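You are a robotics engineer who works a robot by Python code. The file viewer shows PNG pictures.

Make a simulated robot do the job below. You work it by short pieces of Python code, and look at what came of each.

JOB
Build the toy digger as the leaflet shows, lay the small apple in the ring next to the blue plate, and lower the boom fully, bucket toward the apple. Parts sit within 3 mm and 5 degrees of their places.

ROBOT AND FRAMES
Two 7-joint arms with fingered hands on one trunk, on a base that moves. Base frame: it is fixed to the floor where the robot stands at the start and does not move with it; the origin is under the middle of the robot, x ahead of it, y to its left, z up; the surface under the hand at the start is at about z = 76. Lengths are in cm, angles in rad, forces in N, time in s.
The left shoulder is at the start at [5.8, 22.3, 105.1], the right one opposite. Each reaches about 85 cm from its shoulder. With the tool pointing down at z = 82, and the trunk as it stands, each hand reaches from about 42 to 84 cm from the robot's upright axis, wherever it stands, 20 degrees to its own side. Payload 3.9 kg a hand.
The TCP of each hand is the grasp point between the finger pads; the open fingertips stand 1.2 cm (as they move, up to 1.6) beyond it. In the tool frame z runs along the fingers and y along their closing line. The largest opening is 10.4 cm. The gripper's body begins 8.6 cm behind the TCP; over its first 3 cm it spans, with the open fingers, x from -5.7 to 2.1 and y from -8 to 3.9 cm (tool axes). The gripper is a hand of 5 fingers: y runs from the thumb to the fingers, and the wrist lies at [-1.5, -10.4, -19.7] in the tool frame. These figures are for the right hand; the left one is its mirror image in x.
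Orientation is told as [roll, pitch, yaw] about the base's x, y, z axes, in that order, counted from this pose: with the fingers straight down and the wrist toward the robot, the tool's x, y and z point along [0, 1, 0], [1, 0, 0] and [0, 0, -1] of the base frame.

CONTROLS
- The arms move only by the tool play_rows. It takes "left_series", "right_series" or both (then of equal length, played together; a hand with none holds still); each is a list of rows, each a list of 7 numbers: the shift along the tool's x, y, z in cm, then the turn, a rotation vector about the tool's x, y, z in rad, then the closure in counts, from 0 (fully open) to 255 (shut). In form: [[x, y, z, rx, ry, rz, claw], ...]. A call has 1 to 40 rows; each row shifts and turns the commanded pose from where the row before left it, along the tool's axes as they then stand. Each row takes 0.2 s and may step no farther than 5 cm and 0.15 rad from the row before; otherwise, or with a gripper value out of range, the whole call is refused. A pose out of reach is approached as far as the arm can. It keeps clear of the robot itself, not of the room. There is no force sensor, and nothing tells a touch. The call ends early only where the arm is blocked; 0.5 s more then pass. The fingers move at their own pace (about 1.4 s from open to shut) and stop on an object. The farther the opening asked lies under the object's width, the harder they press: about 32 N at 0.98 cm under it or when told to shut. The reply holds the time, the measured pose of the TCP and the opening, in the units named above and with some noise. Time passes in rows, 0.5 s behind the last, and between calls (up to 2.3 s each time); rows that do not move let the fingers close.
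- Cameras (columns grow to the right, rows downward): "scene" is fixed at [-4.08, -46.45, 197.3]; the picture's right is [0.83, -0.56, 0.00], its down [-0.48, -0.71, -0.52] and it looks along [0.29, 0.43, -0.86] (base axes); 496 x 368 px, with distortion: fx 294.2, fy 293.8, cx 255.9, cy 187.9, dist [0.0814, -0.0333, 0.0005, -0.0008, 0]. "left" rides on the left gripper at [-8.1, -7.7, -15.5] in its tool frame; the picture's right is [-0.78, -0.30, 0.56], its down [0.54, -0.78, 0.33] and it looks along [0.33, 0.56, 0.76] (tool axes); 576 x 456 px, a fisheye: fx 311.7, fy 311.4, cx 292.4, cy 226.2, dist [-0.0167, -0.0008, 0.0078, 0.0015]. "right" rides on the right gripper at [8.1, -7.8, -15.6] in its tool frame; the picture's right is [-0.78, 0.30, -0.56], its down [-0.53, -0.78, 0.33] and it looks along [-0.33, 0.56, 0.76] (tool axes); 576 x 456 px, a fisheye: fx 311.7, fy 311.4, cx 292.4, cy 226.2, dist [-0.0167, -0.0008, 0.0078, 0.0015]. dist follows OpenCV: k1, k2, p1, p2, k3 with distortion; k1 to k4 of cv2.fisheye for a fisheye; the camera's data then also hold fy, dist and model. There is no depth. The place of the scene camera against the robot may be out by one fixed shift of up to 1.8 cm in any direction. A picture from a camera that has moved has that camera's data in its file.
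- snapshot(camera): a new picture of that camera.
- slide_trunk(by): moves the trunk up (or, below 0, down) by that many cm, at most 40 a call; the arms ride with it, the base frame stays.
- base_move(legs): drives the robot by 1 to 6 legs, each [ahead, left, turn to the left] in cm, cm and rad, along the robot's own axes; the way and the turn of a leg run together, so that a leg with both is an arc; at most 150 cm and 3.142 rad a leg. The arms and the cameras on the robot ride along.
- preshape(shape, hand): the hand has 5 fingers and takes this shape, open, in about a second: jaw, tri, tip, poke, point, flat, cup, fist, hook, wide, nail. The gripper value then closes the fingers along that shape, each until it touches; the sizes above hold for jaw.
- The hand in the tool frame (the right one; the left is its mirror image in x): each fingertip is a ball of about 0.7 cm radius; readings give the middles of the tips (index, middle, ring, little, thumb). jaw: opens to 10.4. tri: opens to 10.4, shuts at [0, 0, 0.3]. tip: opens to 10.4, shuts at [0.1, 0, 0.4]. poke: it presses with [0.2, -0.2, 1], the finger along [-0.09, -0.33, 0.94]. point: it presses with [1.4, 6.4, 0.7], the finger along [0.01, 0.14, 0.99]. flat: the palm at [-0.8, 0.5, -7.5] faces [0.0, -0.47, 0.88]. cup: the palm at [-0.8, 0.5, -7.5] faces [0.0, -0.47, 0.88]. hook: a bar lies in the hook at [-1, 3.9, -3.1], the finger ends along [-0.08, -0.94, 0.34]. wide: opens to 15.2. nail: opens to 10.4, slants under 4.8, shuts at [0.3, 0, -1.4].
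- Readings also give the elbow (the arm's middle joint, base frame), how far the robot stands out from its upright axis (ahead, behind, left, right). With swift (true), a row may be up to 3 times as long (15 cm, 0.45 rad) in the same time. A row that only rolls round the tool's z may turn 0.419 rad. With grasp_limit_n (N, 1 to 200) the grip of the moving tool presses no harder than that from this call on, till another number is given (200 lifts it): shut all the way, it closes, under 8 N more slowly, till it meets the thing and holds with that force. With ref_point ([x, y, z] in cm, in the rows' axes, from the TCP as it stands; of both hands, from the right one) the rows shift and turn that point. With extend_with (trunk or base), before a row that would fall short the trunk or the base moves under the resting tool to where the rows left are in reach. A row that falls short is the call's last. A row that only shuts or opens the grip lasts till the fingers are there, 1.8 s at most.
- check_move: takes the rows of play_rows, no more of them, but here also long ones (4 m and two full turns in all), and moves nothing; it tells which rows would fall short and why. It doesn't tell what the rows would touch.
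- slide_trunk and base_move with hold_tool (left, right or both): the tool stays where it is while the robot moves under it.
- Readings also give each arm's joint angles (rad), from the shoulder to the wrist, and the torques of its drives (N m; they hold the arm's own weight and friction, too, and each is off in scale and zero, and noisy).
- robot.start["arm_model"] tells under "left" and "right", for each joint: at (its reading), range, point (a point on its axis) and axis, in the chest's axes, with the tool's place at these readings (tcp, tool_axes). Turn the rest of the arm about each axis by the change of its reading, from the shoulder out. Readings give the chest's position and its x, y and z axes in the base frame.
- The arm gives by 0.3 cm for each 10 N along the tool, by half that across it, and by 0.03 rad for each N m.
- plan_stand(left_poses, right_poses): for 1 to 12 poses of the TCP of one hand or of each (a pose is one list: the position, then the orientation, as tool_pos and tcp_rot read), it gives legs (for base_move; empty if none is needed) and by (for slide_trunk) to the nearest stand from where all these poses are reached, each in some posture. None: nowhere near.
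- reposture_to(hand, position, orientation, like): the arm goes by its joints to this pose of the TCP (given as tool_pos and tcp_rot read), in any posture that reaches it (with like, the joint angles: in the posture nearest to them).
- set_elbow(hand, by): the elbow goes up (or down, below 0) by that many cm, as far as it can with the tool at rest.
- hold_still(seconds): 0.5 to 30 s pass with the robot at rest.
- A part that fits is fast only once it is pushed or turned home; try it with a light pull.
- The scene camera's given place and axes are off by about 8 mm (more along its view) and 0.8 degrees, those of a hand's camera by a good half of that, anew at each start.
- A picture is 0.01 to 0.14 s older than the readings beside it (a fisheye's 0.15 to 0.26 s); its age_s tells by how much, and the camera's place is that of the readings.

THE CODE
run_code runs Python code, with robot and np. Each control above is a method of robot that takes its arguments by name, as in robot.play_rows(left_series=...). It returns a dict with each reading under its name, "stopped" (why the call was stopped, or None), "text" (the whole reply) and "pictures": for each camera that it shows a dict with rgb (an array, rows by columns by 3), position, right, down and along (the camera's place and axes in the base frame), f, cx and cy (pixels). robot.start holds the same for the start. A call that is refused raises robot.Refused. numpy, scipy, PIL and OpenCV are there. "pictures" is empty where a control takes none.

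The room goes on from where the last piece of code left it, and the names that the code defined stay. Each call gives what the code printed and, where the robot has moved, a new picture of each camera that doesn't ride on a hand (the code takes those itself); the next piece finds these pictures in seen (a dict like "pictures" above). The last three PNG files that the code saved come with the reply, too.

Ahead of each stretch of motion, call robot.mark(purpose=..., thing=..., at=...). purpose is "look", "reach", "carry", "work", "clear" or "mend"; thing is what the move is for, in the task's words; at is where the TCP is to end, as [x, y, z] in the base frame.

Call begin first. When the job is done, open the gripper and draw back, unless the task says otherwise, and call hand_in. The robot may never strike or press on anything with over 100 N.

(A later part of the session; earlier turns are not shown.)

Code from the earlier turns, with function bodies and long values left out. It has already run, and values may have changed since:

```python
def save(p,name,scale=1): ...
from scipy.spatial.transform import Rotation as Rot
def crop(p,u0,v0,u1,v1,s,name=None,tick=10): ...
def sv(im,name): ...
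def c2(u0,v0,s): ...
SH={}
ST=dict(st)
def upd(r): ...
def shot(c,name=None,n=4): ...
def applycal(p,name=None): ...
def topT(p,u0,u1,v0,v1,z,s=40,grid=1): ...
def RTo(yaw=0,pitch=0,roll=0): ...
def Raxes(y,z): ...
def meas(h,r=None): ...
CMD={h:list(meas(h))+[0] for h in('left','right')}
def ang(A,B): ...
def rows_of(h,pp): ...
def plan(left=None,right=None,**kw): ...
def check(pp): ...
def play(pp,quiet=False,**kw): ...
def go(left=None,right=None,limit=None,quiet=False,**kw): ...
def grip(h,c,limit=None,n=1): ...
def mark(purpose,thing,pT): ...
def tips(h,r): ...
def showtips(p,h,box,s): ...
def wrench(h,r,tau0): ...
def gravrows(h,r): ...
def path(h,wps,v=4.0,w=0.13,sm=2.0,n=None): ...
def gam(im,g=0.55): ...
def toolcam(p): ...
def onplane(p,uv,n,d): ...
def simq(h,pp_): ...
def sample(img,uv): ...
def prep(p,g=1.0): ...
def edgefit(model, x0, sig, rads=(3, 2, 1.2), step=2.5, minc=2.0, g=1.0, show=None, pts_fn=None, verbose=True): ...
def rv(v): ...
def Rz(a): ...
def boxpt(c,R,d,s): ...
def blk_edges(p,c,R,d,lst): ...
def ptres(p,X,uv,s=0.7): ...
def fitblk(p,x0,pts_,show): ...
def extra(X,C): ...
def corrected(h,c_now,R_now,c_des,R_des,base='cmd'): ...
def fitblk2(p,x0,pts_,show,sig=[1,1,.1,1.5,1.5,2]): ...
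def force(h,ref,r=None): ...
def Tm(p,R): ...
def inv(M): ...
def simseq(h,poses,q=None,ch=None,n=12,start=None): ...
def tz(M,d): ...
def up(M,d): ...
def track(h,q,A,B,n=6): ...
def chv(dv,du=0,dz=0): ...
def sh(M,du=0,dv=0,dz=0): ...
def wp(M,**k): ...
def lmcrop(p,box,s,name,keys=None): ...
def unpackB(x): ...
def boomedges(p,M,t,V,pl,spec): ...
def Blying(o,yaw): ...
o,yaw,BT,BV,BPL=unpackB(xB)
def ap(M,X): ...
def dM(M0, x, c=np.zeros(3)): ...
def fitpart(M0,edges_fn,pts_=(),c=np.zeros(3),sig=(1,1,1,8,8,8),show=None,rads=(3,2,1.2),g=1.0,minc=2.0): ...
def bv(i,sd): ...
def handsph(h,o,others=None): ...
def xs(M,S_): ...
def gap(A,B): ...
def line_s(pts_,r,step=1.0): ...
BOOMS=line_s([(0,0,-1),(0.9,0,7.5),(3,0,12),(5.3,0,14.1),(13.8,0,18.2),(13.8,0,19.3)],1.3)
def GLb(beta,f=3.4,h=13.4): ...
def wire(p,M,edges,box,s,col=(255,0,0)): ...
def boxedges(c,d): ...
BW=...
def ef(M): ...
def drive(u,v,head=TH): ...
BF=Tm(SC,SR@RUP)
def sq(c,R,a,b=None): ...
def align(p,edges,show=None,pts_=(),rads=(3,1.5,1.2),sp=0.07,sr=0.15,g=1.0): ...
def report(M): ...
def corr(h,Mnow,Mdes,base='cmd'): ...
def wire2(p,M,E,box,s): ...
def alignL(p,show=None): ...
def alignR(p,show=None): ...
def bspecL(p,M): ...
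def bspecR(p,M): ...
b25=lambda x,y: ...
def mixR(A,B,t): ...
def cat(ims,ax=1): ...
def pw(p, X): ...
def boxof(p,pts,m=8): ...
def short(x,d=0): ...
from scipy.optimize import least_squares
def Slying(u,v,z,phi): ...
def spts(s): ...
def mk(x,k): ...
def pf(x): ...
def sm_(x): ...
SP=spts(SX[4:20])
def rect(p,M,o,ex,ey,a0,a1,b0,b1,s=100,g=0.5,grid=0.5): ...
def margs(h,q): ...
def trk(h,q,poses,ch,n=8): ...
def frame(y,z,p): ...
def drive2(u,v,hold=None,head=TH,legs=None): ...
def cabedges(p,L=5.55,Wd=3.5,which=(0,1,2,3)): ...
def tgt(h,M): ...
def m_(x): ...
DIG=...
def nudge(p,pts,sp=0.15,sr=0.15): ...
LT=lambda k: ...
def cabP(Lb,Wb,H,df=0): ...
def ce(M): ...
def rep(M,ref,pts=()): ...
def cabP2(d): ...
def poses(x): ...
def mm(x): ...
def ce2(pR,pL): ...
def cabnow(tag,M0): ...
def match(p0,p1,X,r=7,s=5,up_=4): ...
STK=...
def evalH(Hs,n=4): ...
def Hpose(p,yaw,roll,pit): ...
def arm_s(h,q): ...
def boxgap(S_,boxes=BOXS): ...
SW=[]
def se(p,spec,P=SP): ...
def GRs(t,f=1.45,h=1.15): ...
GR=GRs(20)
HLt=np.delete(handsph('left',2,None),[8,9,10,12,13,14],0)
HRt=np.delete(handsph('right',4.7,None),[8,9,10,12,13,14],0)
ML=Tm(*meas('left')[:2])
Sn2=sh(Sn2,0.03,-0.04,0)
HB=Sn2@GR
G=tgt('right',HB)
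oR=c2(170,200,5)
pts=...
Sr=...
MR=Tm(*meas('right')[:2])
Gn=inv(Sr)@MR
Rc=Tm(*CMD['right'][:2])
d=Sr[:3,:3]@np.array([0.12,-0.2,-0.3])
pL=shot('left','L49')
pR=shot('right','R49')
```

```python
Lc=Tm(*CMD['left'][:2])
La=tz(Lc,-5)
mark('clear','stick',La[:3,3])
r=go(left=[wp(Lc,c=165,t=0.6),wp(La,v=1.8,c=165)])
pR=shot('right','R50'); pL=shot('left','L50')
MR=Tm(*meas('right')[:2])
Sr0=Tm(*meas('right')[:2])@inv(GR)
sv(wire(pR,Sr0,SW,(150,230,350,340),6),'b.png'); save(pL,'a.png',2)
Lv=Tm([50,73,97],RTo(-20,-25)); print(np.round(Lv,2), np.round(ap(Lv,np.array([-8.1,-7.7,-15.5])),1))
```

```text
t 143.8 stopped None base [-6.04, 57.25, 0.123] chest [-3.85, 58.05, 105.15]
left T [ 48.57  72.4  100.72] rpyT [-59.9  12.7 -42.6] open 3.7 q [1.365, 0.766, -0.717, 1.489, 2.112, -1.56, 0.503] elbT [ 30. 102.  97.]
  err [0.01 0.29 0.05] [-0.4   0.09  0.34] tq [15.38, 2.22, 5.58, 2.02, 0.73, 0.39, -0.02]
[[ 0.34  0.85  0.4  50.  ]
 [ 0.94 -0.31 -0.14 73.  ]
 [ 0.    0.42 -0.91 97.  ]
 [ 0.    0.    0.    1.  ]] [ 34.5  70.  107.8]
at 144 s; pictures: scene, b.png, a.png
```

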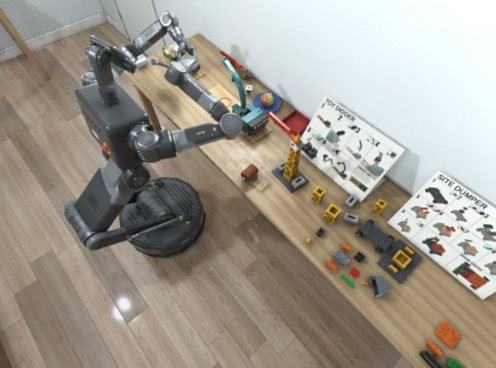

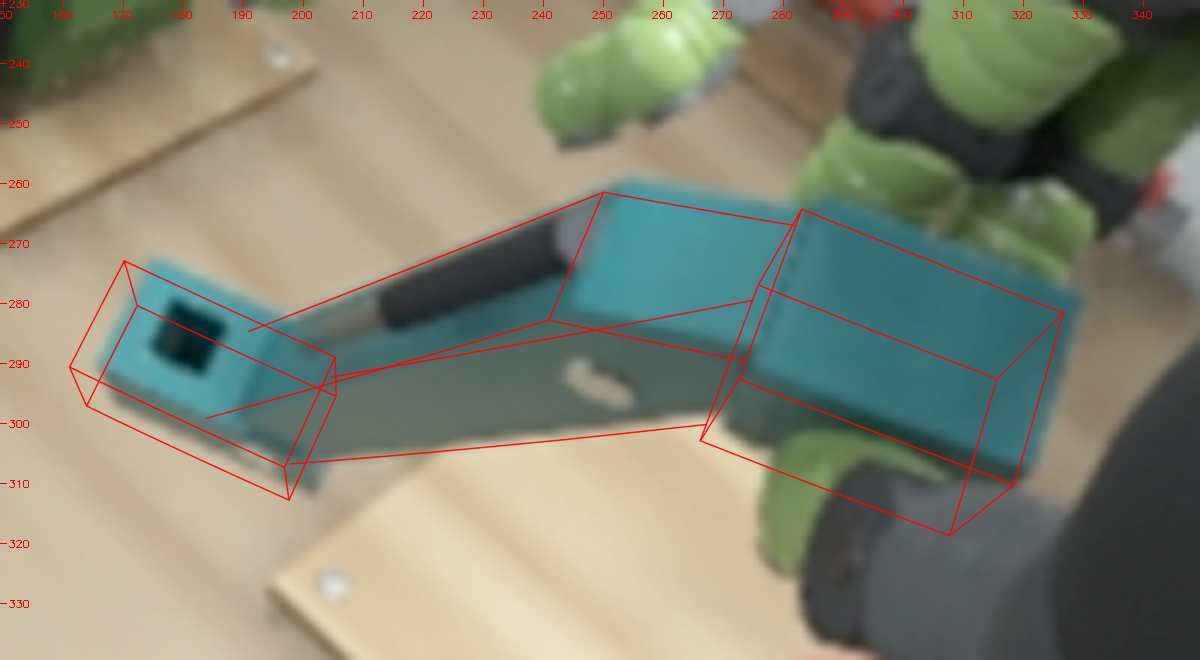

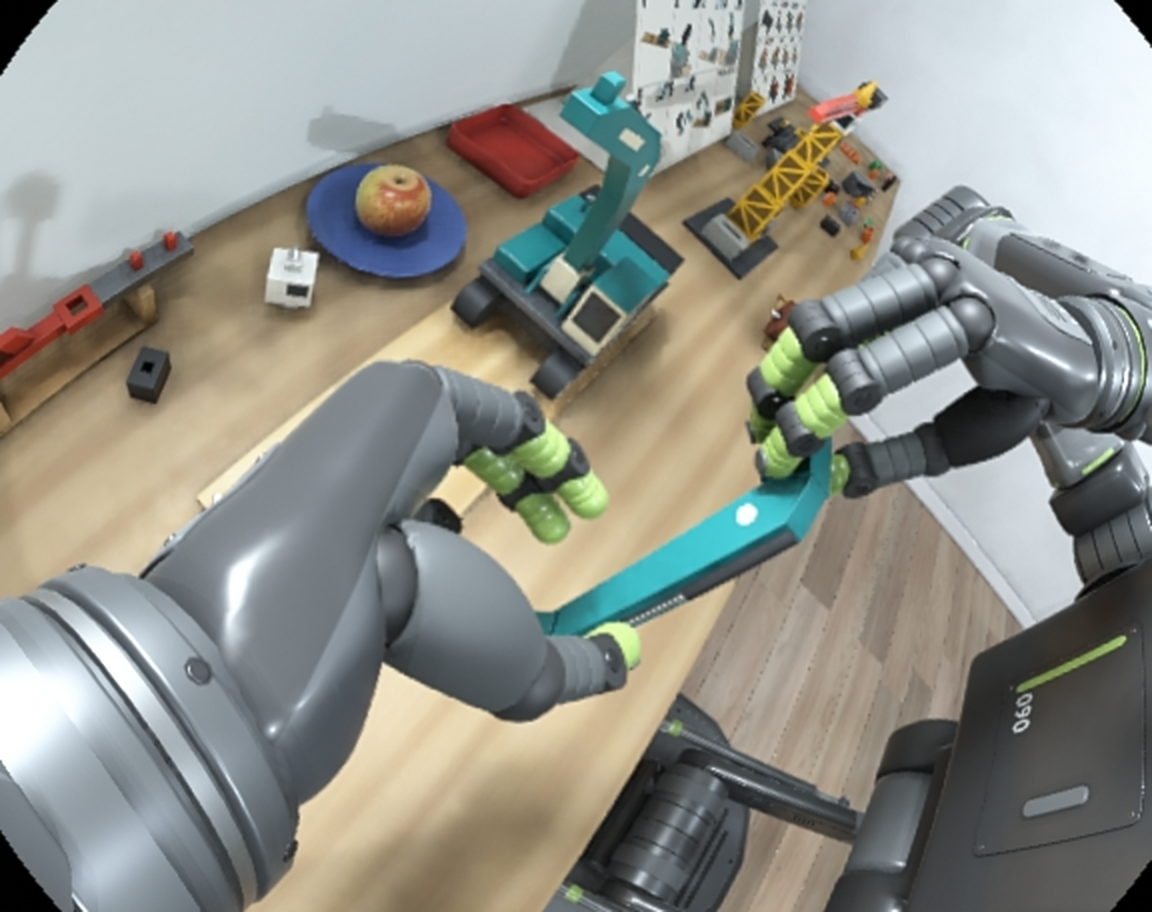

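```python
oR=c2(150,230,6)
specRs=[('Br','Cr',.1,.9),('Bl','Cl',.1,.9),('Br','Bl',.1,.9),('Kl','cl',.1,.9),('Kr','cr',.1,.9),('dl','Ul',.03,.85),('Fl','El',.1,.8),('Gr','Gl',.1,.9),('Gr','Hr',.1,.5),('Kr','Sr',.55,.85)]
ptsR=lambda p:[(p,SP[k],oR(*uv),1) for k,uv in dict(Br=(1085,297),Bl=(1030,478),Kr=(627,178),Kl=(570,305),pl=(598,383),hole=(188,338),Cr=(822,195),Gr=(152,258),Gl=(97,362)).items()]
oL=c2(0,0,2)
f1=se(pR,specRs); f2=se(pL,[('dr','Ur',.1,.9),('Kr','Sr',.1,.85),('cl','Kl',.2,.9)])
Sr=fitpart(Sr0,lambda M:f1(M)+f2(M),ptsR(pR)+[(pL,SP['pr'],oL(746,513),1.5)],c=np.array([2,0,1.]),sig=(.4,.4,.4,4,4,4),rads=(2,1.2),show=[(pR,(150,240,340,330),5),(pL,(265,210,430,325),4)])
GR1=inv(Sr)@MR; print(np.round(GR1,3)); print(np.round([ap(GR1,t) for t in np.array(ST['right_fingertips'])[[0,1,4]]],2))
ims=[]
for k in ['L50','L47','R41','L28']:
    p=SH[k]; b=boxof(p,[ap(BF,np.array([f,l,h])) for f in (11.5,15.2) for l in (-1,1) for h in (17,20.3)],8); s=int(560/max(b[2]-b[0],b[3]-b[1]))
    b[1]=max(b[1],0); ims.append(wire(p,BF,BW,b,s)); print(k,b,s)
cat([cat(ims[:2]),cat(ims[2:])],0).save('c.png')
```

```text
x [-0.251 -0.105  0.519 -1.366 -1.218 -1.478] 
sd [0.011 0.009 0.011 0.075 0.176 0.229] 
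edges [(14, 0.45, 0.3), (16, -0.03, 0.15), (9, 0.24, 0.14), (10, -0.12, 0.18), (10, 0.38, 0.12), (22, 0.02, 0.15), (10, 0.02, 0.17), (6, -0.17, 0.07), (6, -0.23, 0.07), (6, -0.15, 0.28), (39, -0.52, 0.23), (29, -0.46, 0.38), (7, 0.16, 0.15)]
pts [ 0.  -0.3  0.5 -1.  -2.4 -0.6 -2.4 -0.1 -0.3 -0.  -0.8  0.1 -1.4 -1.  -0.2 -0.2 -0.4  0.3  0.3  0.2]
[[ 0.926  0.012  0.378  1.369]
 [ 0.008 -1.     0.013 -0.048]
 [ 0.378 -0.009 -0.926  0.871]
 [ 0.     0.     0.     1.   ]]
[[ 2.29 -1.59  0.8 ]
 [ 0.6  -1.58  0.29]
 [ 1.42  1.44  0.69]]
L50 [266, 25, 334, 86] 8
L47 [232, 0, 306, 48] 7
R41 [187, 133, 239, 186] 10
L28 [173, 327, 235, 383] 9
at 144 s; pictures: fit.png, c.png
```

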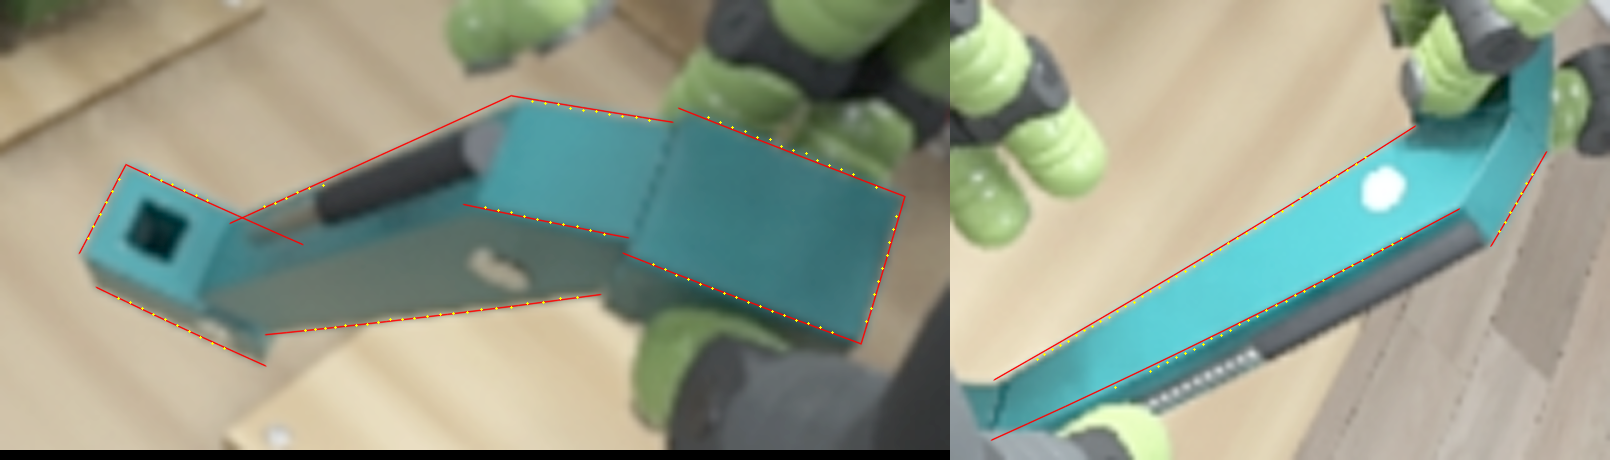

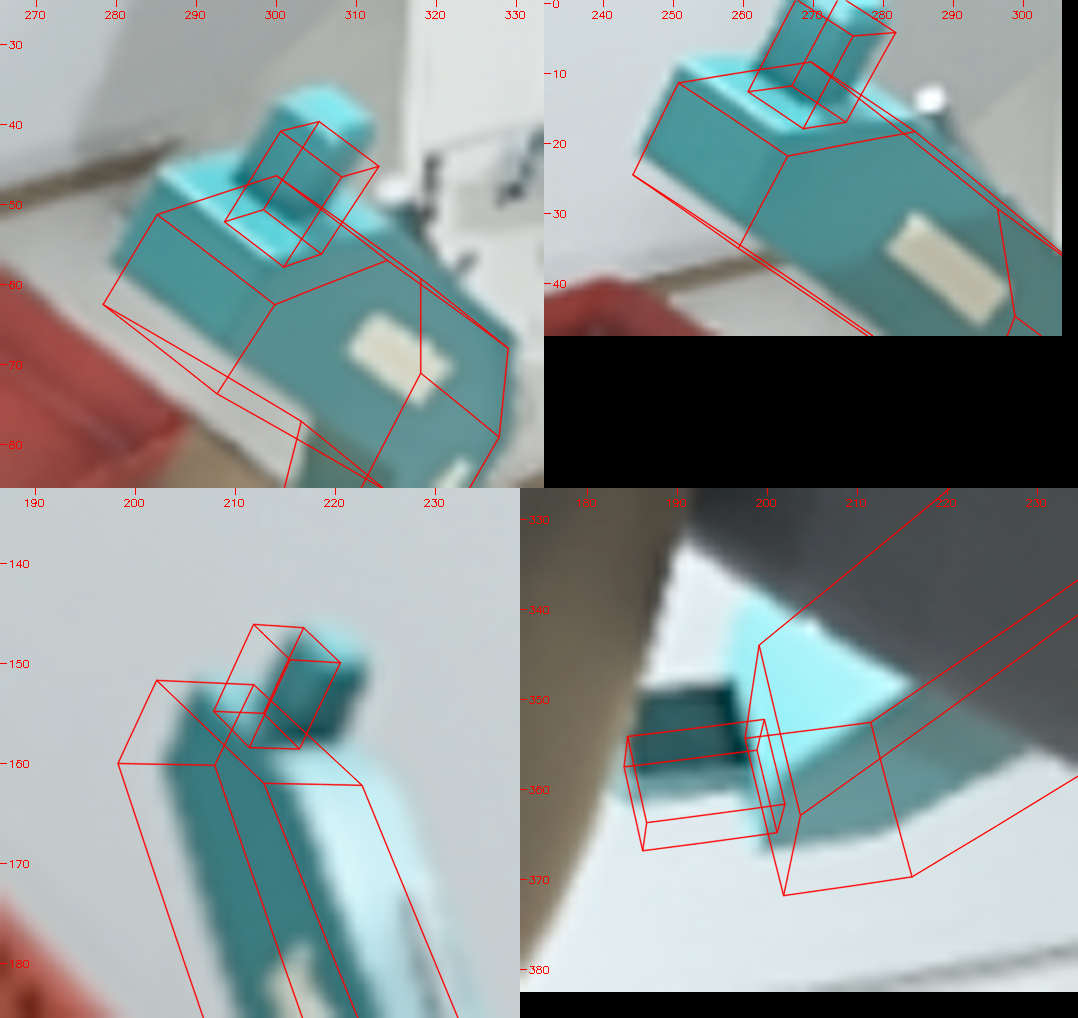

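```python
HT=18.85
BP={'TFr':(15.08,-.87,HT),'TFl':(15.08,.87,HT),'BFr':(15.1,-.87,17.47),'BFl':(15.1,.87,17.47),'TBr':(12.44,-.87,HT),'TBl':(12.44,.87,HT),'pt':(13.81,0,HT+1.35)}
for a,sa in (('F',1),('B',-1)):
    for b,sb in (('l',1),('r',-1)):
        BP['p'+a+b+'0']=(13.81+sa*.44,sb*.44,HT); BP['p'+a+b+'1']=(13.81+sa*.44,sb*.44,HT+1.3)
for i,v in enumerate(BV):
    BP['v%dl'%i]=(v[0],.87,v[1]); BP['v%dr'%i]=(v[0],-.87,v[1])
BP={k:np.array(v,float) for k,v in BP.items()}
o1=c2(266,25,8); o2=c2(232,0,7); o3=c2(187,133,10); o4=c2(173,327,9)
pts=[(SH['L50'],BP['TFr'],o1(160,170),1.5),(SH['L50'],BP['TFl'],o1(275,263),1.5),(SH['L50'],BP['BFr'],o1(108,260),1.5),(SH['L50'],BP['BFl'],o1(222,350),1.5),(SH['L50'],BP['pt'],o1(325,108),1.5),
(SH['L47'],BP['TFr'],o2(680-544,64),1.5),(SH['L47'],BP['TFl'],o2(790-544,133),1.5),(SH['L47'],BP['BFr'],o2(638-544,155),1.5),
(SH['R41'],BP['TFl'],o3(198,682-488),1.5),(SH['R41'],BP['BFl'],o3(163,765-488),1.5),(SH['R41'],BP['pt'],o3(330,640-488),1.5),
(SH['L28'],BP['TFl'],o4(762-520,853-488),1.5),(SH['L28'],BP['TBl'],o4(768-520,790-488),2.5)]
def res(x):
    M=dM(BF,x,np.array([13.8,0,18.8]))
    return np.r_[np.concatenate([(pw(p,ap(M,X))-np.array(uv))/w for p,X,uv,w in pts]),x[3:]/1.5,(ap(M,np.zeros(3))-BF[:3,3])/0.1]
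s=least_squares(res,np.zeros(6)); BF1=dM(BF,s.x,np.array([13.8,0,18.8])); print(np.round(s.fun,1))
rep(BF1,BF,[np.zeros(3),BP['pt']]); print(np.round(ap(BF1,BP['pt']),2))
SFin=BF1@Tm([13.81-1.39,0,HT],np.eye(3)); F=SFin@GR1
Rc=Tm(*CMD['right'][:2]); Lc=Tm(*CMD['left'][:2])
Hov=up(F,3.2)
wr=[wp(Tm([47,60,107],mixR(Rc,Hov,0.25))),wp(sh(Hov,-5,0.3,1.5)),wp(Hov,v=2)]
wl=[wp(Tm([50,80,100],mixR(Lc,Lv,0.35))),wp(Tm([49,80,98],mixR(Lc,Lv,0.75))),wp(Lv)]
pp=plan(left=wl,right=wr,v=3.0,w=0.12); check(pp)
ENV=np.vstack([xs(BF1,BOOMS),DIG,[[56.5,43.3,85.5,4]]])
for a,b in zip(pp['left'],pp['right']):
    A=Tm(a[0],a[1]); B=Tm(b[0],b[1]); S_=xs(B@inv(GR1),STK)
    print(np.round(a[0],1),np.round(b[0],1),gap(xs(A,HLt),xs(B,HRt))[0],gap(S_,xs(A,HLt))[0],gap(xs(A,HLt),ENV)[0],gap(S_,ENV)[0],gap(xs(B,HRt),ENV)[0])
```

```text
[-0.1  0.7  0.1  0.2 -0.3  0.9 -0.4  0.6  0.3  0.6  0.2 -1.2  0.  -1.1 -0.2 -0.9 -0.3 -0.3 -0.7 -0.1  0.3  0.4 -0.6  0.4  0.6 -0.7  0.6  0.4 -0.3  0.1 -0.4
 -0.3]
rot [ 0.6 -0.8 -0.4] [array([ 0.01, -0.04, -0.03]), array([ 0.34, -0.34,  0.17])]
[ 61.14  57.02 107.08]
[13, 13] every row is in reach
left fingertips at the last pose, as now bent (base frame): [[42.9, 77.4, 97.8], [43.3, 79.1, 97.7], [38.3, 81.9, 101.7], [38.2, 83.0, 102.3], [38.5, 79.2, 95.6]]
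right fingertips at the last pose, as now bent (base frame): [[55.1, 65.3, 109.6], [55.3, 63.7, 109.1], [54.1, 59.4, 114.7], [54.1, 58.0, 114.8], [52.3, 64.1, 109.6]]
[ 48.7  72.7 100.6] [ 45.2  63.7 104. ] 5.8 2.9 14.5 14.5 10.6
[ 48.9  74.2 100.5] [ 45.8  62.5 105. ] 8.5 3.7 15.8 13.6 10.1
[ 49.3  76.2 100.3] [ 46.7  61.  106.3] 12.3 4.8 17.6 12.3 9.1
[ 49.7  78.2 100.1] [ 48.   59.9 107.4] 15.5 6.7 19.5 10.8 7.8
[49.8 79.6 99.9] [ 49.7  59.2 108.3] 17.6 8.1 20.8 9.1 6.2
[49.7 80.  99.5] [ 51.6  58.7 109.1] 18.9 9.0 21.3 7.4 4.8
[49.5 80.  99. ] [ 53.4  58.1 110. ] 20.0 9.8 21.5 6.0 3.5
[49.3 80.  98.6] [ 55.2  57.6 110.8] 21.2 10.7 21.6 4.8 2.6
[49.2 79.6 98.1] [ 56.9  57.3 111. ] 21.2 11.1 21.4 3.7 2.1
[49.3 78.  97.7] [ 58.3  57.2 110.7] 19.9 10.4 20.0 2.6 1.6
[49.6 75.5 97.4] [ 59.8  57.1 110.2] 17.8 9.2 17.7 1.6 1.6
[49.9 73.7 97.1] [ 60.8  57.  109.9] 16.4 8.7 16.1 1.1 2.0
[50. 73. 97.] [ 61.2  57.  109.8] 16.0 8.7 15.5 1.0 2.2
at 144 s; pictures: scene
```

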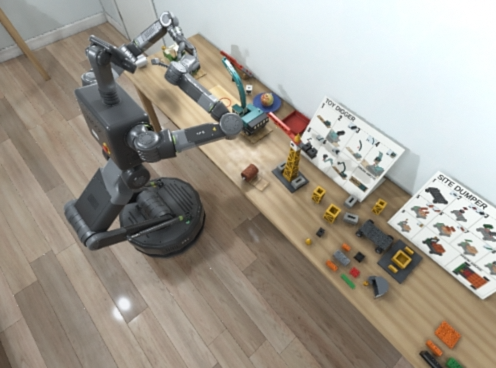

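```python
mark('carry','stick',F[:3,3])
r=play(pp)
pR=shot('right','R51'); pL=shot('left','L51')
save(pL,'a.png',2); save(pR,'b.png',2)
```

```text
t 146.9 stopped None base [-6.04, 57.25, 0.123] chest [-3.93, 57.98, 105.34]
left T [49.95 73.13 96.83] rpyT [ -0.2 -24.9 -19.6] open 3.7 q [1.309, 0.981, -0.822, 2.374, 0.82, -1.319, 0.894] elbT [ 25. 107.  98.]
right T [ 61.23  57.33 109.78] rpyT [23.4  1.2  0.8] open 1.68 q [1.885, 0.33, -1.019, 1.379, -1.92, 1.545, -2.033] elbT [ 38.  27. 110.]
  err [-0.05  0.13 -0.17] [-0.15  0.2   0.3 ] tq [9.97, 3.2, 5.67, 0.05, -0.7, 0.58, 0.07]
  err [ 0.06  0.33 -0.02] [0.34 0.07 0.17] tq [17.1, -1.24, 5.24, 0.12, -0.46, -0.76, -0.16]
at 147 s; pictures: scene, a.png, b.png
```

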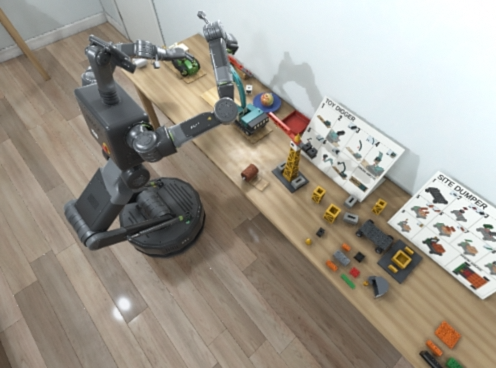

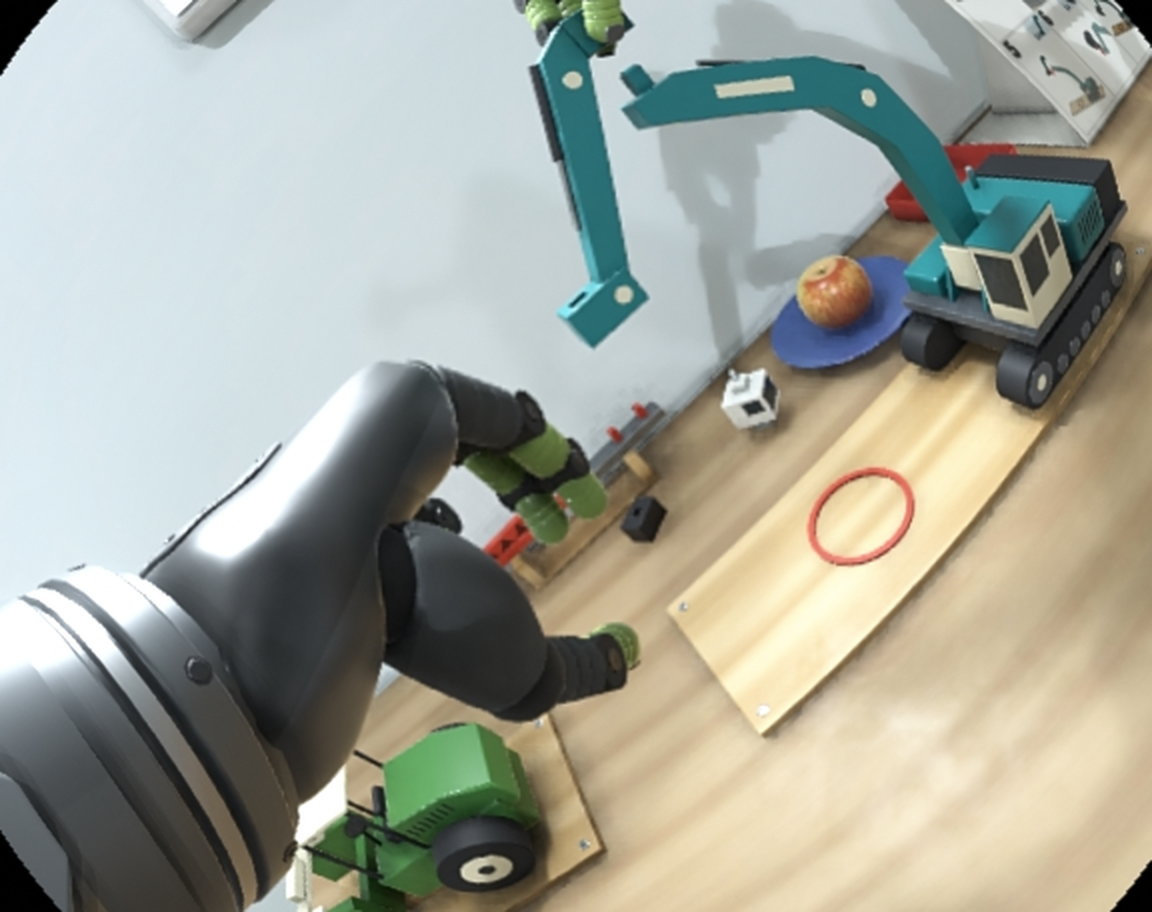

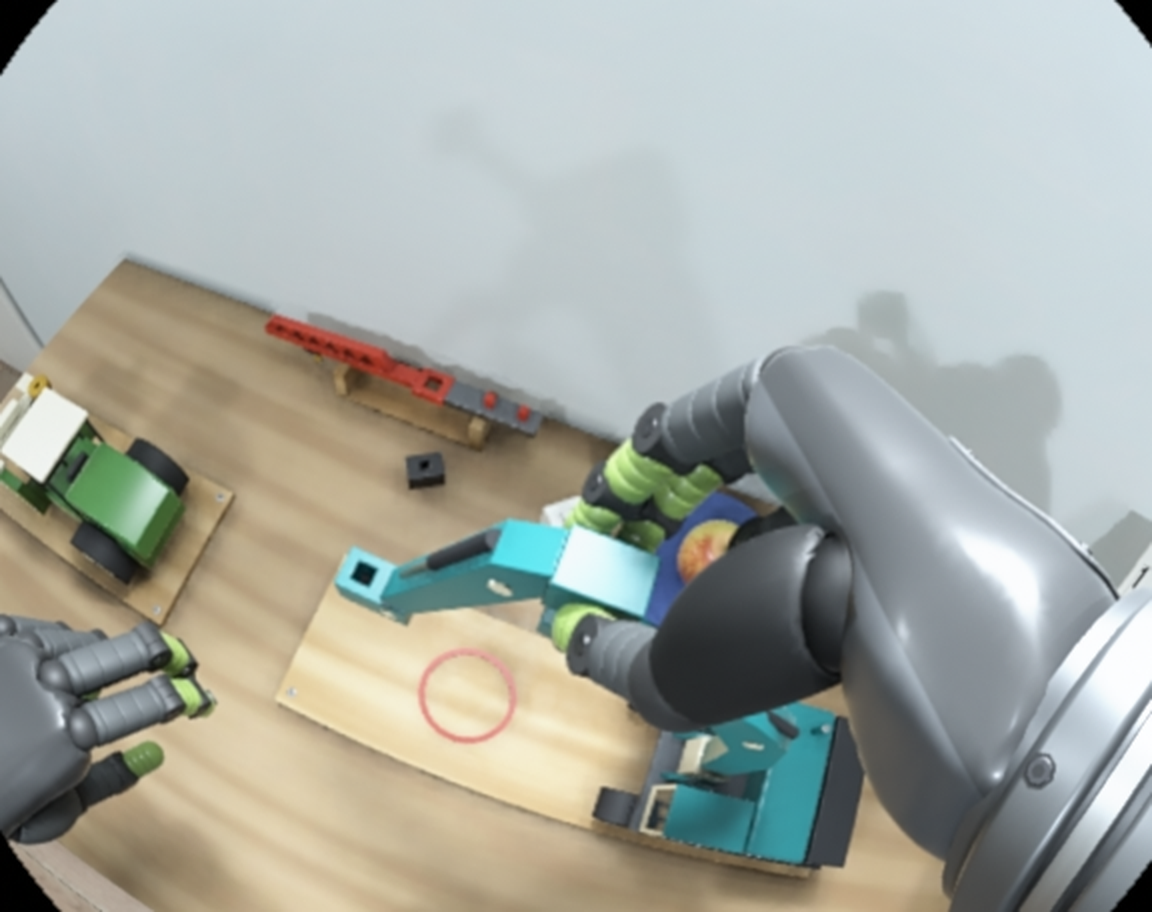

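```python
pR=shot('right','R52'); pL=shot('left','L52')
MR=Tm(*meas('right')[:2]); Sn=MR@inv(GR1)
def both(Sn,Bn): return [(ap(Sn,a),ap(Sn,b)) for a,b in SW]+[(ap(Bn,a),ap(Bn,b)) for a,b in BW]
E=both(Sn,BF1)
sv(wire(pL,np.eye(4),E,(250,0,450,185),6),'a.png')
sv(wire(pR,np.eye(4),E,(160,240,430,410),5),'b.png')
crop(pL,255,0,345,75,12,'c.png')
```

```text
at 147 s; pictures: a.png, b.png, c.png
```

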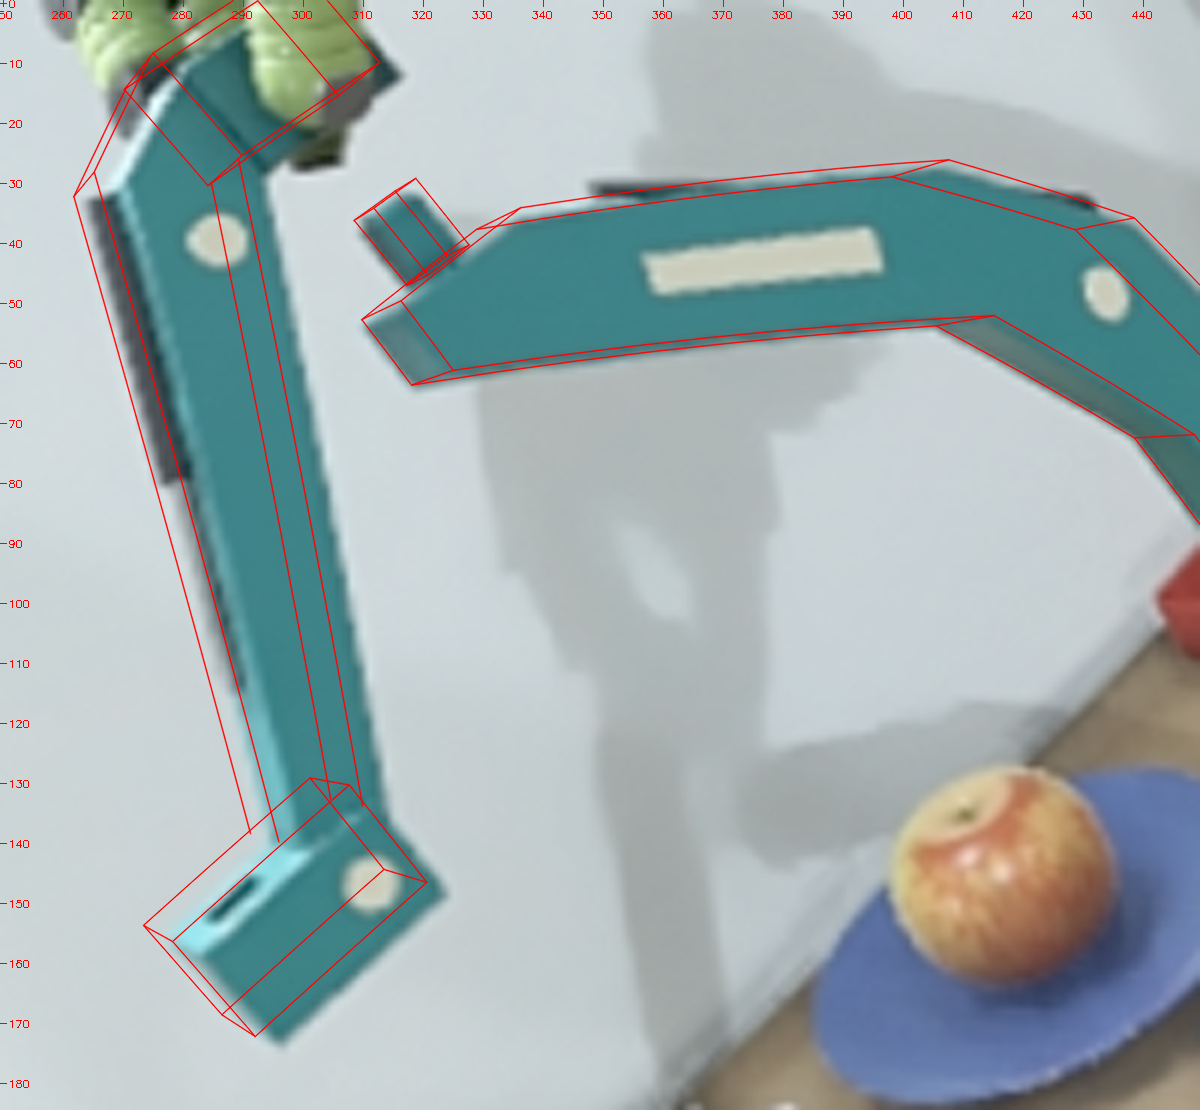

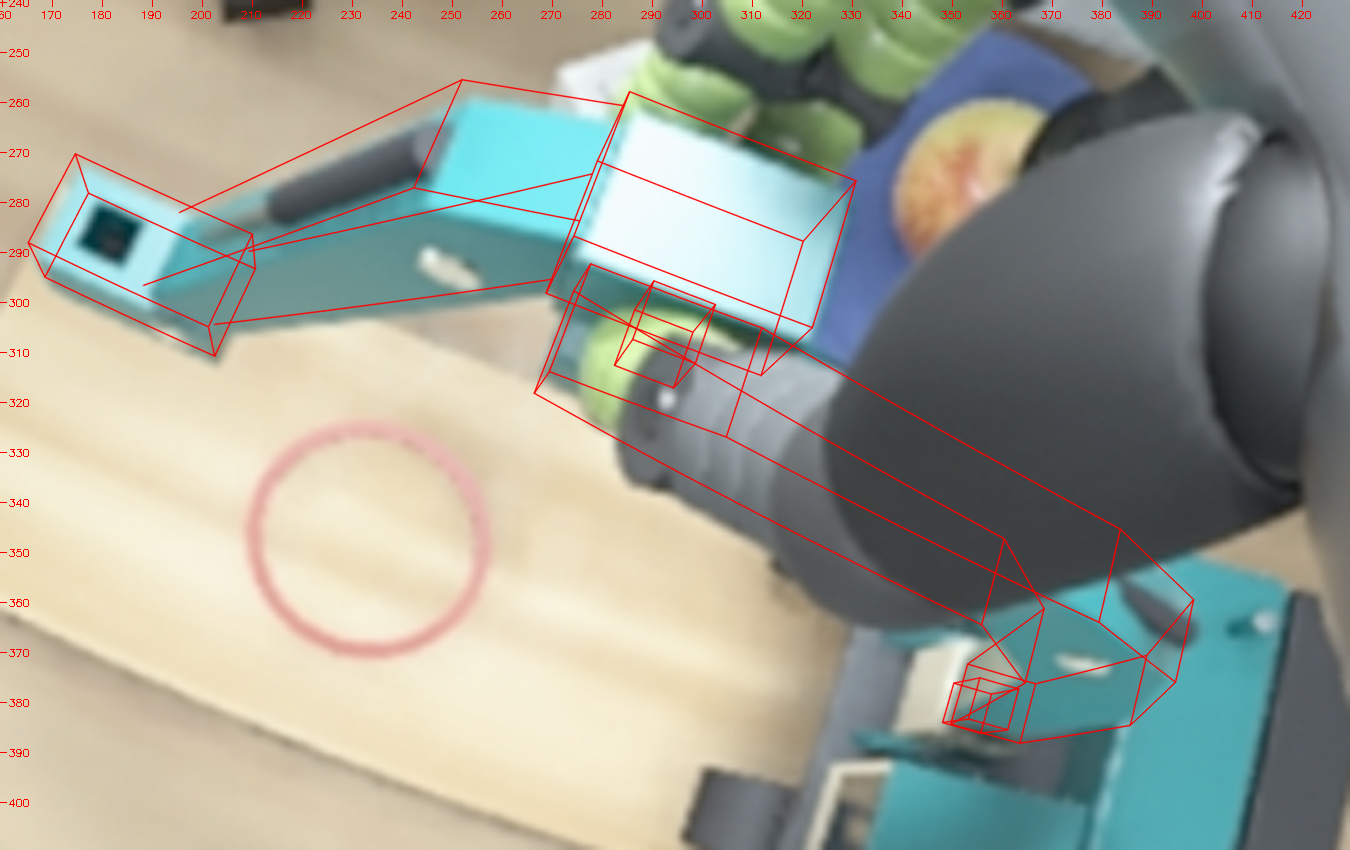

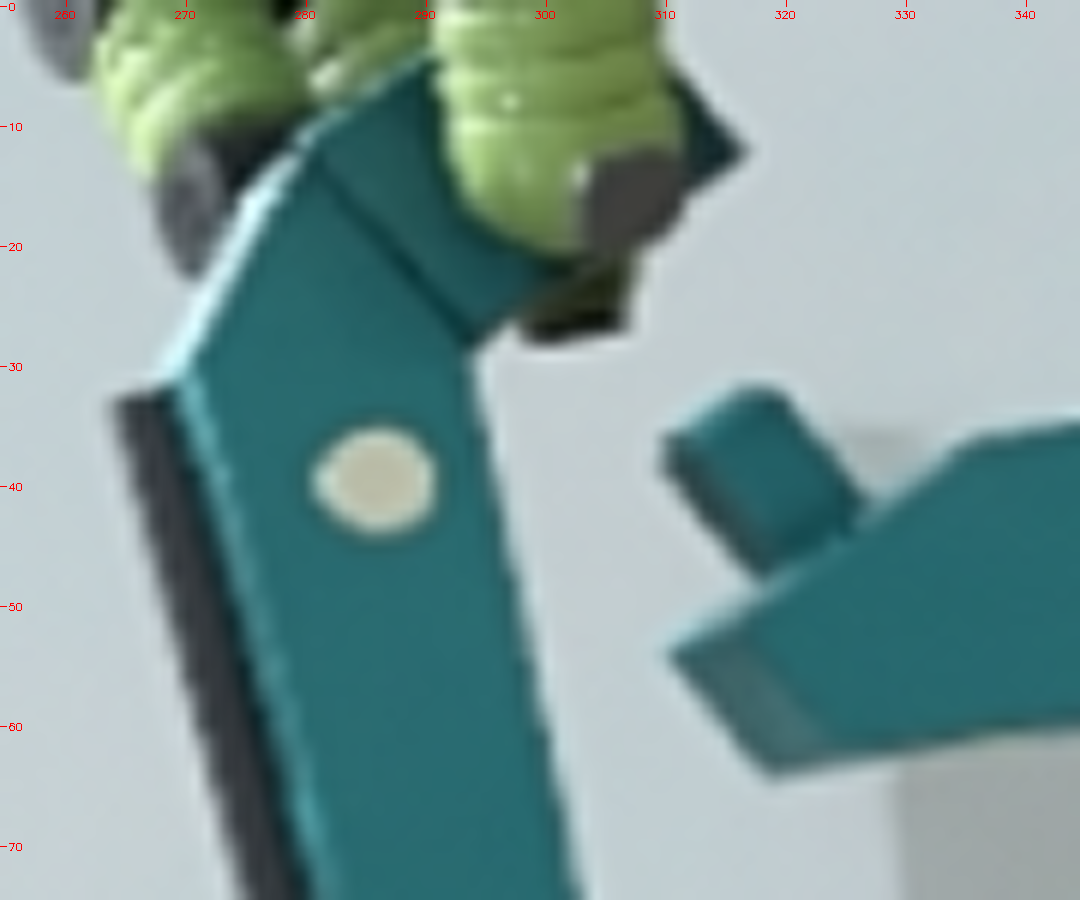

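```python
print(short(pR['st'])); 
def toolof(p):
    h=p['cam']; s=p['st']; return s
try: print(short(toolcam(pR)))
except Exception as e: print(e)
sv(gam(crop(pR,255,280,335,335,14),0.7),'a.png')
lmcrop(pR,(0,230,440,456),3,'b.png',keys=['exhaust','ring','screwFN','screwFF','rscrew1','rscrew2','blk hole','sock1','sock2','cheek1','deck near front','roof1','roof4','cwT2'])
lmcrop(pL,(280,60,576,440),3,'c.png',keys=['exhaust','ring','screwFN','screwFF','rscrew1','rscrew2','blk hole','hub','hubF','stem','screw near','rhub'])
```

```text
dict['stopped', 'text', 'time', 'left_tool_pos', 'left_tcp_rot', 'left_opening', 'left_shape', 'left_fingertips', 'left_joint angles', 'left_joint torques', 'left_elbow', 'right_tool_pos']
dict['position', 'right', 'down', 'along', 'f', 'cx', 'cy', 'fy', 'dist', 'model', 'age_s', 'rgb']
at 147 s; pictures: a.png, b.png, c.png
```

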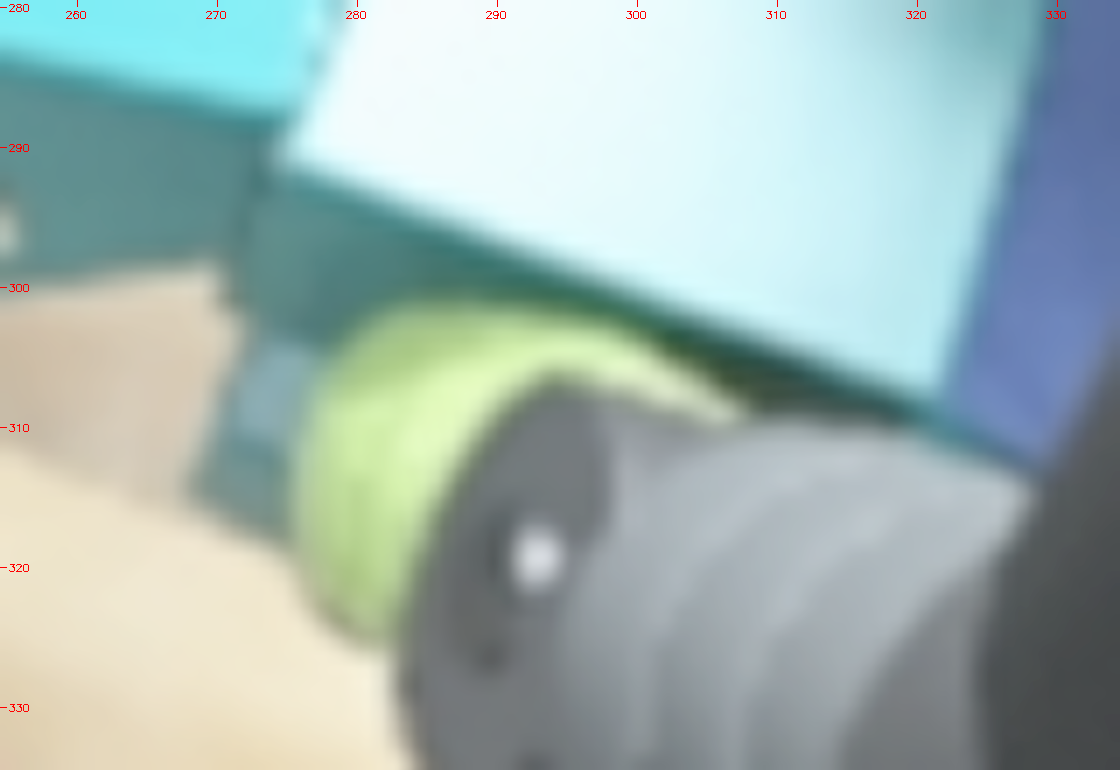

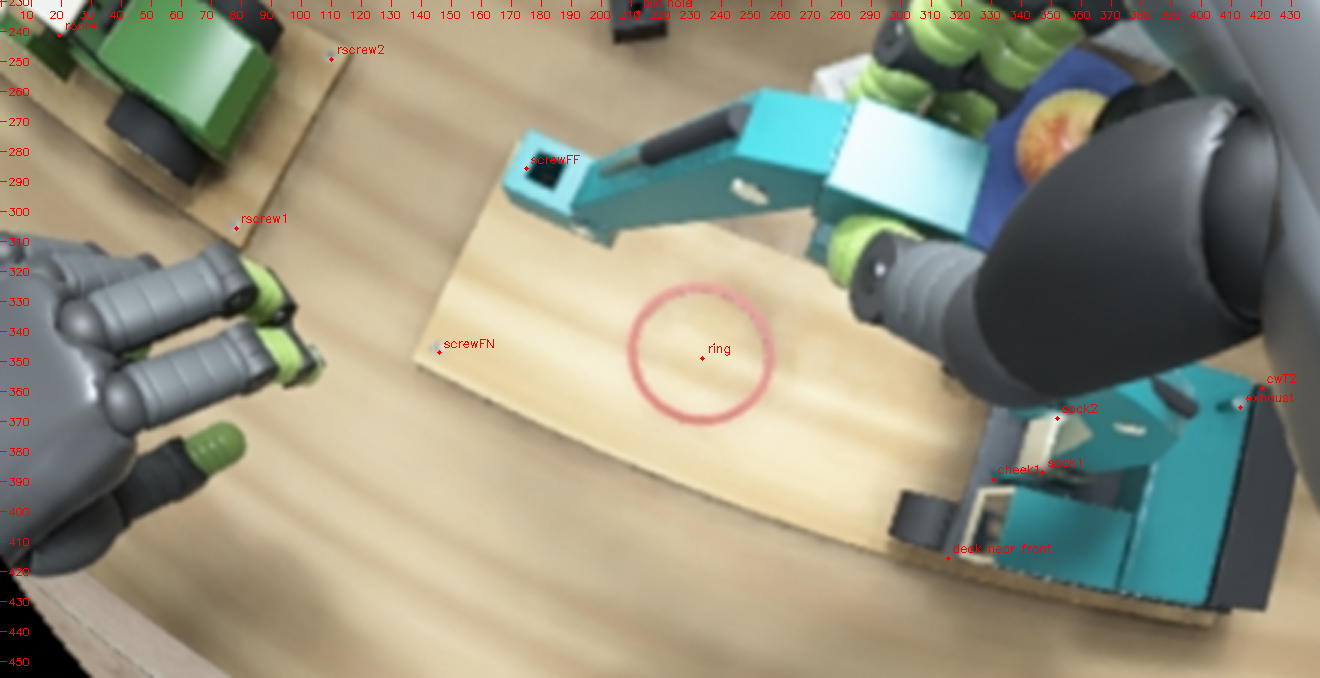

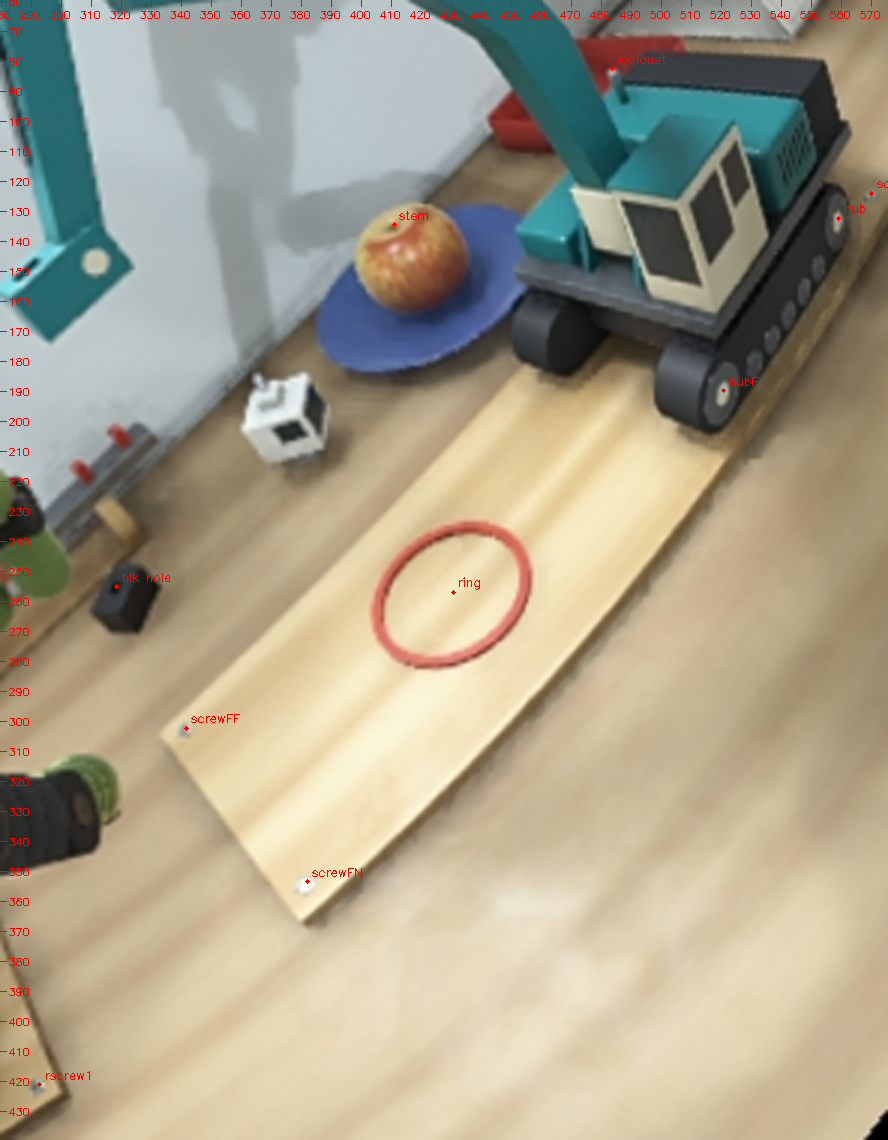

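```python
def camset(p):
    base={k:np.array(p[k]).copy() for k in ('position','right','down','along')}
    def setp(x):
        D=Rot.from_rotvec(np.radians(x[3:])).as_matrix(); p['position']=base['position']+x[:3]
        for k in ('right','down','along'): p[k]=D@base[k]
    return setp
o=c2(0,230,3); lmR=[('rscrew2',o(330,54)),('rscrew1',o(236,224)),('screwFN',o(437,347)),('ring',o(701,353)),('exhaust',o(1239,402))]
o=c2(280,60,3); lmL=[('exhaust',o(613,73)),('hubF',o(722,394)),('hub',o(837,222)),('screwFF',o(185,732)),('screwFN',o(304,886)),('ring',o(452,594)),('rscrew1',o(37,1087))]
nudge(pR,[(LT(k),uv,.5) for k,uv in lmR]); nudge(pL,[(LT(k),uv,.5) for k,uv in lmL])
SL=[('dl','Ul',.05,.92),('cr','Kr',.55,.95),('Kr','Sr',.82,.97),('El','Fl',.1,.9),('El','Hl',.1,.7),('Fr','Gr',.1,.9),('Gl','Hl',.05,.5),('Al','Bl',.05,.4),('Al','Dl',.75,.95),('Al','Dl',.03,.2)]
BL=[('v3r','v4r',.45,.9),('v6r','v7r',.1,.9),('TFr','BFr',.15,.85),('TFr','TBr',.05,.28),('pFr0','pFr1',.15,.8),('pBl0','pBl1',.2,.8),('v7r','v8r',.15,.85),('v8r','v9r',.1,.5),('v1l','v2l',.1,.9),('v0l','v1l',.4,.9)]
BR=[('TFl','TFr',.05,.35),('BFl','v7l',.005,.045),('v4r','v3r',.08,.13),('v1l','v2l',.2,.8)]
def jointfit(pR,pL,S_0,B_0,ptsS,ptsB,SRs=specRs,SLs=SL,BRs=BR,BLs=BL,show=None,rads=(2,1.2),sb=0.3):
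    sR=camset(pR); sL=camset(pL)
    def unp(x):
        sR(x[12:18]); sL(x[18:24]); return dM(S_0,x[:6],np.array([1.4,0,0.])),dM(B_0,x[6:12],np.array([13.8,0,18.8]))
    def mod(x):
        S_,B_=unp(x)
        return se(pR,SRs)(S_)+se(pL,SLs)(S_)+se(pR,BRs,BP)(B_)+se(pL,BLs,BP)(B_)
    def pf(x):
        S_,B_=unp(x)
        return np.concatenate([(pw(p,ap(S_,X))-np.array(uv))/w for p,X,uv,w in ptsS]+[(pw(p,ap(B_,X))-np.array(uv))/w for p,X,uv,w in ptsB]+[(ap(B_,np.zeros(3))-BF[:3,3])/0.08])
    sig=np.r_[.5,.5,.5,3,3,3,sb,sb,sb,1,1,1,[.05]*3,[.08]*3,[.05]*3,[.08]*3]
    x=least_squares(lambda x:np.r_[pf(x),x/sig],np.zeros(24)).x
    x=edgefit(mod,x,sig,rads=rads,step=1.5,pts_fn=pf,show=show)
    print('pts',np.round(pf(x),1))
    return unp(x)
oR=c2(160,240,5); oL=c2(250,0,6); oZ=c2(255,280,14); oC=c2(255,0,12)
ptsS=[(pR,SP[k],oR(*uv),1) for k,uv in dict(Br=(850,195),Bl=(808,342),Kr=(468,97),Kl=(425,203),hole=(109,236),Cl=(578,256)).items()]+[(pL,SP['pl'],oL(217,239),.4),(pL,SP['ql'],oL(371,884),.4),(pL,SP['Al'],oC(750,150),.8),(pL,SP['Dl'],oC(472,347),.8)]
ptsB=[(pR,BP['BFl'],oZ(186,492),.8),(pL,BP['TFr'],oC(666,653),.8),(pL,BP['BFr'],oC(768,782),.8)]
Sn,Bn=jointfit(pR,pL,Sn,BF1,ptsS,ptsB,show=[(pR,(160,245,400,395),4),(pL,(255,0,480,180),4)])
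def stickrep(Sn,Bn):
    Sf=Bn@Tm([13.81-1.39,0,HT],np.eye(3)); rep(Sn,Sf,[np.array([1.39,0,0])]); print('peg',np.round(ap(Bn,BP['pt']),2)); return Sf
SFin=stickrep(Sn,Bn)
```

```text
nudge [-0.1  -0.1  -0.04 -0.08  0.1  -0.03] [ 0.5  0.4 -0.6 -0.3  0.3  0.2 -0.   0.1 -0.1  0.1]
nudge [ 0.02 -0.08  0.05 -0.1  -0.07 -0.05] [-0.6 -0.6  0.3  0.4  0.4 -0.1 -0.5 -0.5  0.6 -0.7 -0.3  1.1  0.2 -0. ]
x [-0.123 -0.187 -0.348 -0.033 -0.023  0.22   0.108 -0.037  0.05   0.12  -0.57  -1.13   0.057  0.007  0.036 -0.023 -0.064 -0.023 -0.079  0.033 -0.003  0.044
  0.031  0.035] 
sd [0.043 0.038 0.042 0.097 0.197 0.255 0.044 0.039 0.047 0.136 0.317 0.344 0.04  0.038 0.039 0.063 0.073 0.076 0.039 0.039 0.04  0.063 0.068 0.064] 
edges [(25, 0.58, 0.15), (26, -0.33, 0.06), (16, 0.15, 0.1), (17, 0.23, 0.19), (17, -0.37, 0.18), (38, -0.34, 0.17), (17, 0.35, 0.24), (10, 0.29, 0.63), (10, -0.39, 0.05), (10, -0.26, 0.5), (63, -0.15, 0.21), (2, -0.39, 0.2), (11, 0.18, 0.12), (20, 0.57, 0.09), (8, -0.0, 0.06), (5, 0.13, 0.24), (11, 0.35, 0.11), (5, -0.09, 0.08), (2, -0.34, 0.15), (3, -0.04, 0.05), (4, -0.1, 0.07), (3, -0.17, 0.16), (3, 0.26, 0.05), (4, -0.14, 0.05), (12, 0.78, 0.18), (47, 0.11, 0.18), (6, -0.23, 0.08), 0, (5, -0.07, 0.07), (5, -0.22, 0.12), (17, -0.13, 0.11), (16, 0.02, 0.24), (24, -0.25, 0.1), (16, 0.08, 0.17)]
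pts [ 0.2  0.3  0.1 -0.1 -1.1  0.1 -1.9  0.4 -0.8 -0.7 -0.9 -0.6  0.7  0.4  0.4  0.3 -0.1  0.5  0.5 -0.8 -2.1  0.2 -1.5 -1.4 -1.5 -0.9  0.5 -0.5 -0.1]
rot [ 0.6 -0.2  1.5] [array([-0.18,  0.18,  2.79])]
peg [ 61.23  56.98 107.13]
at 147 s; pictures: fit.png
```

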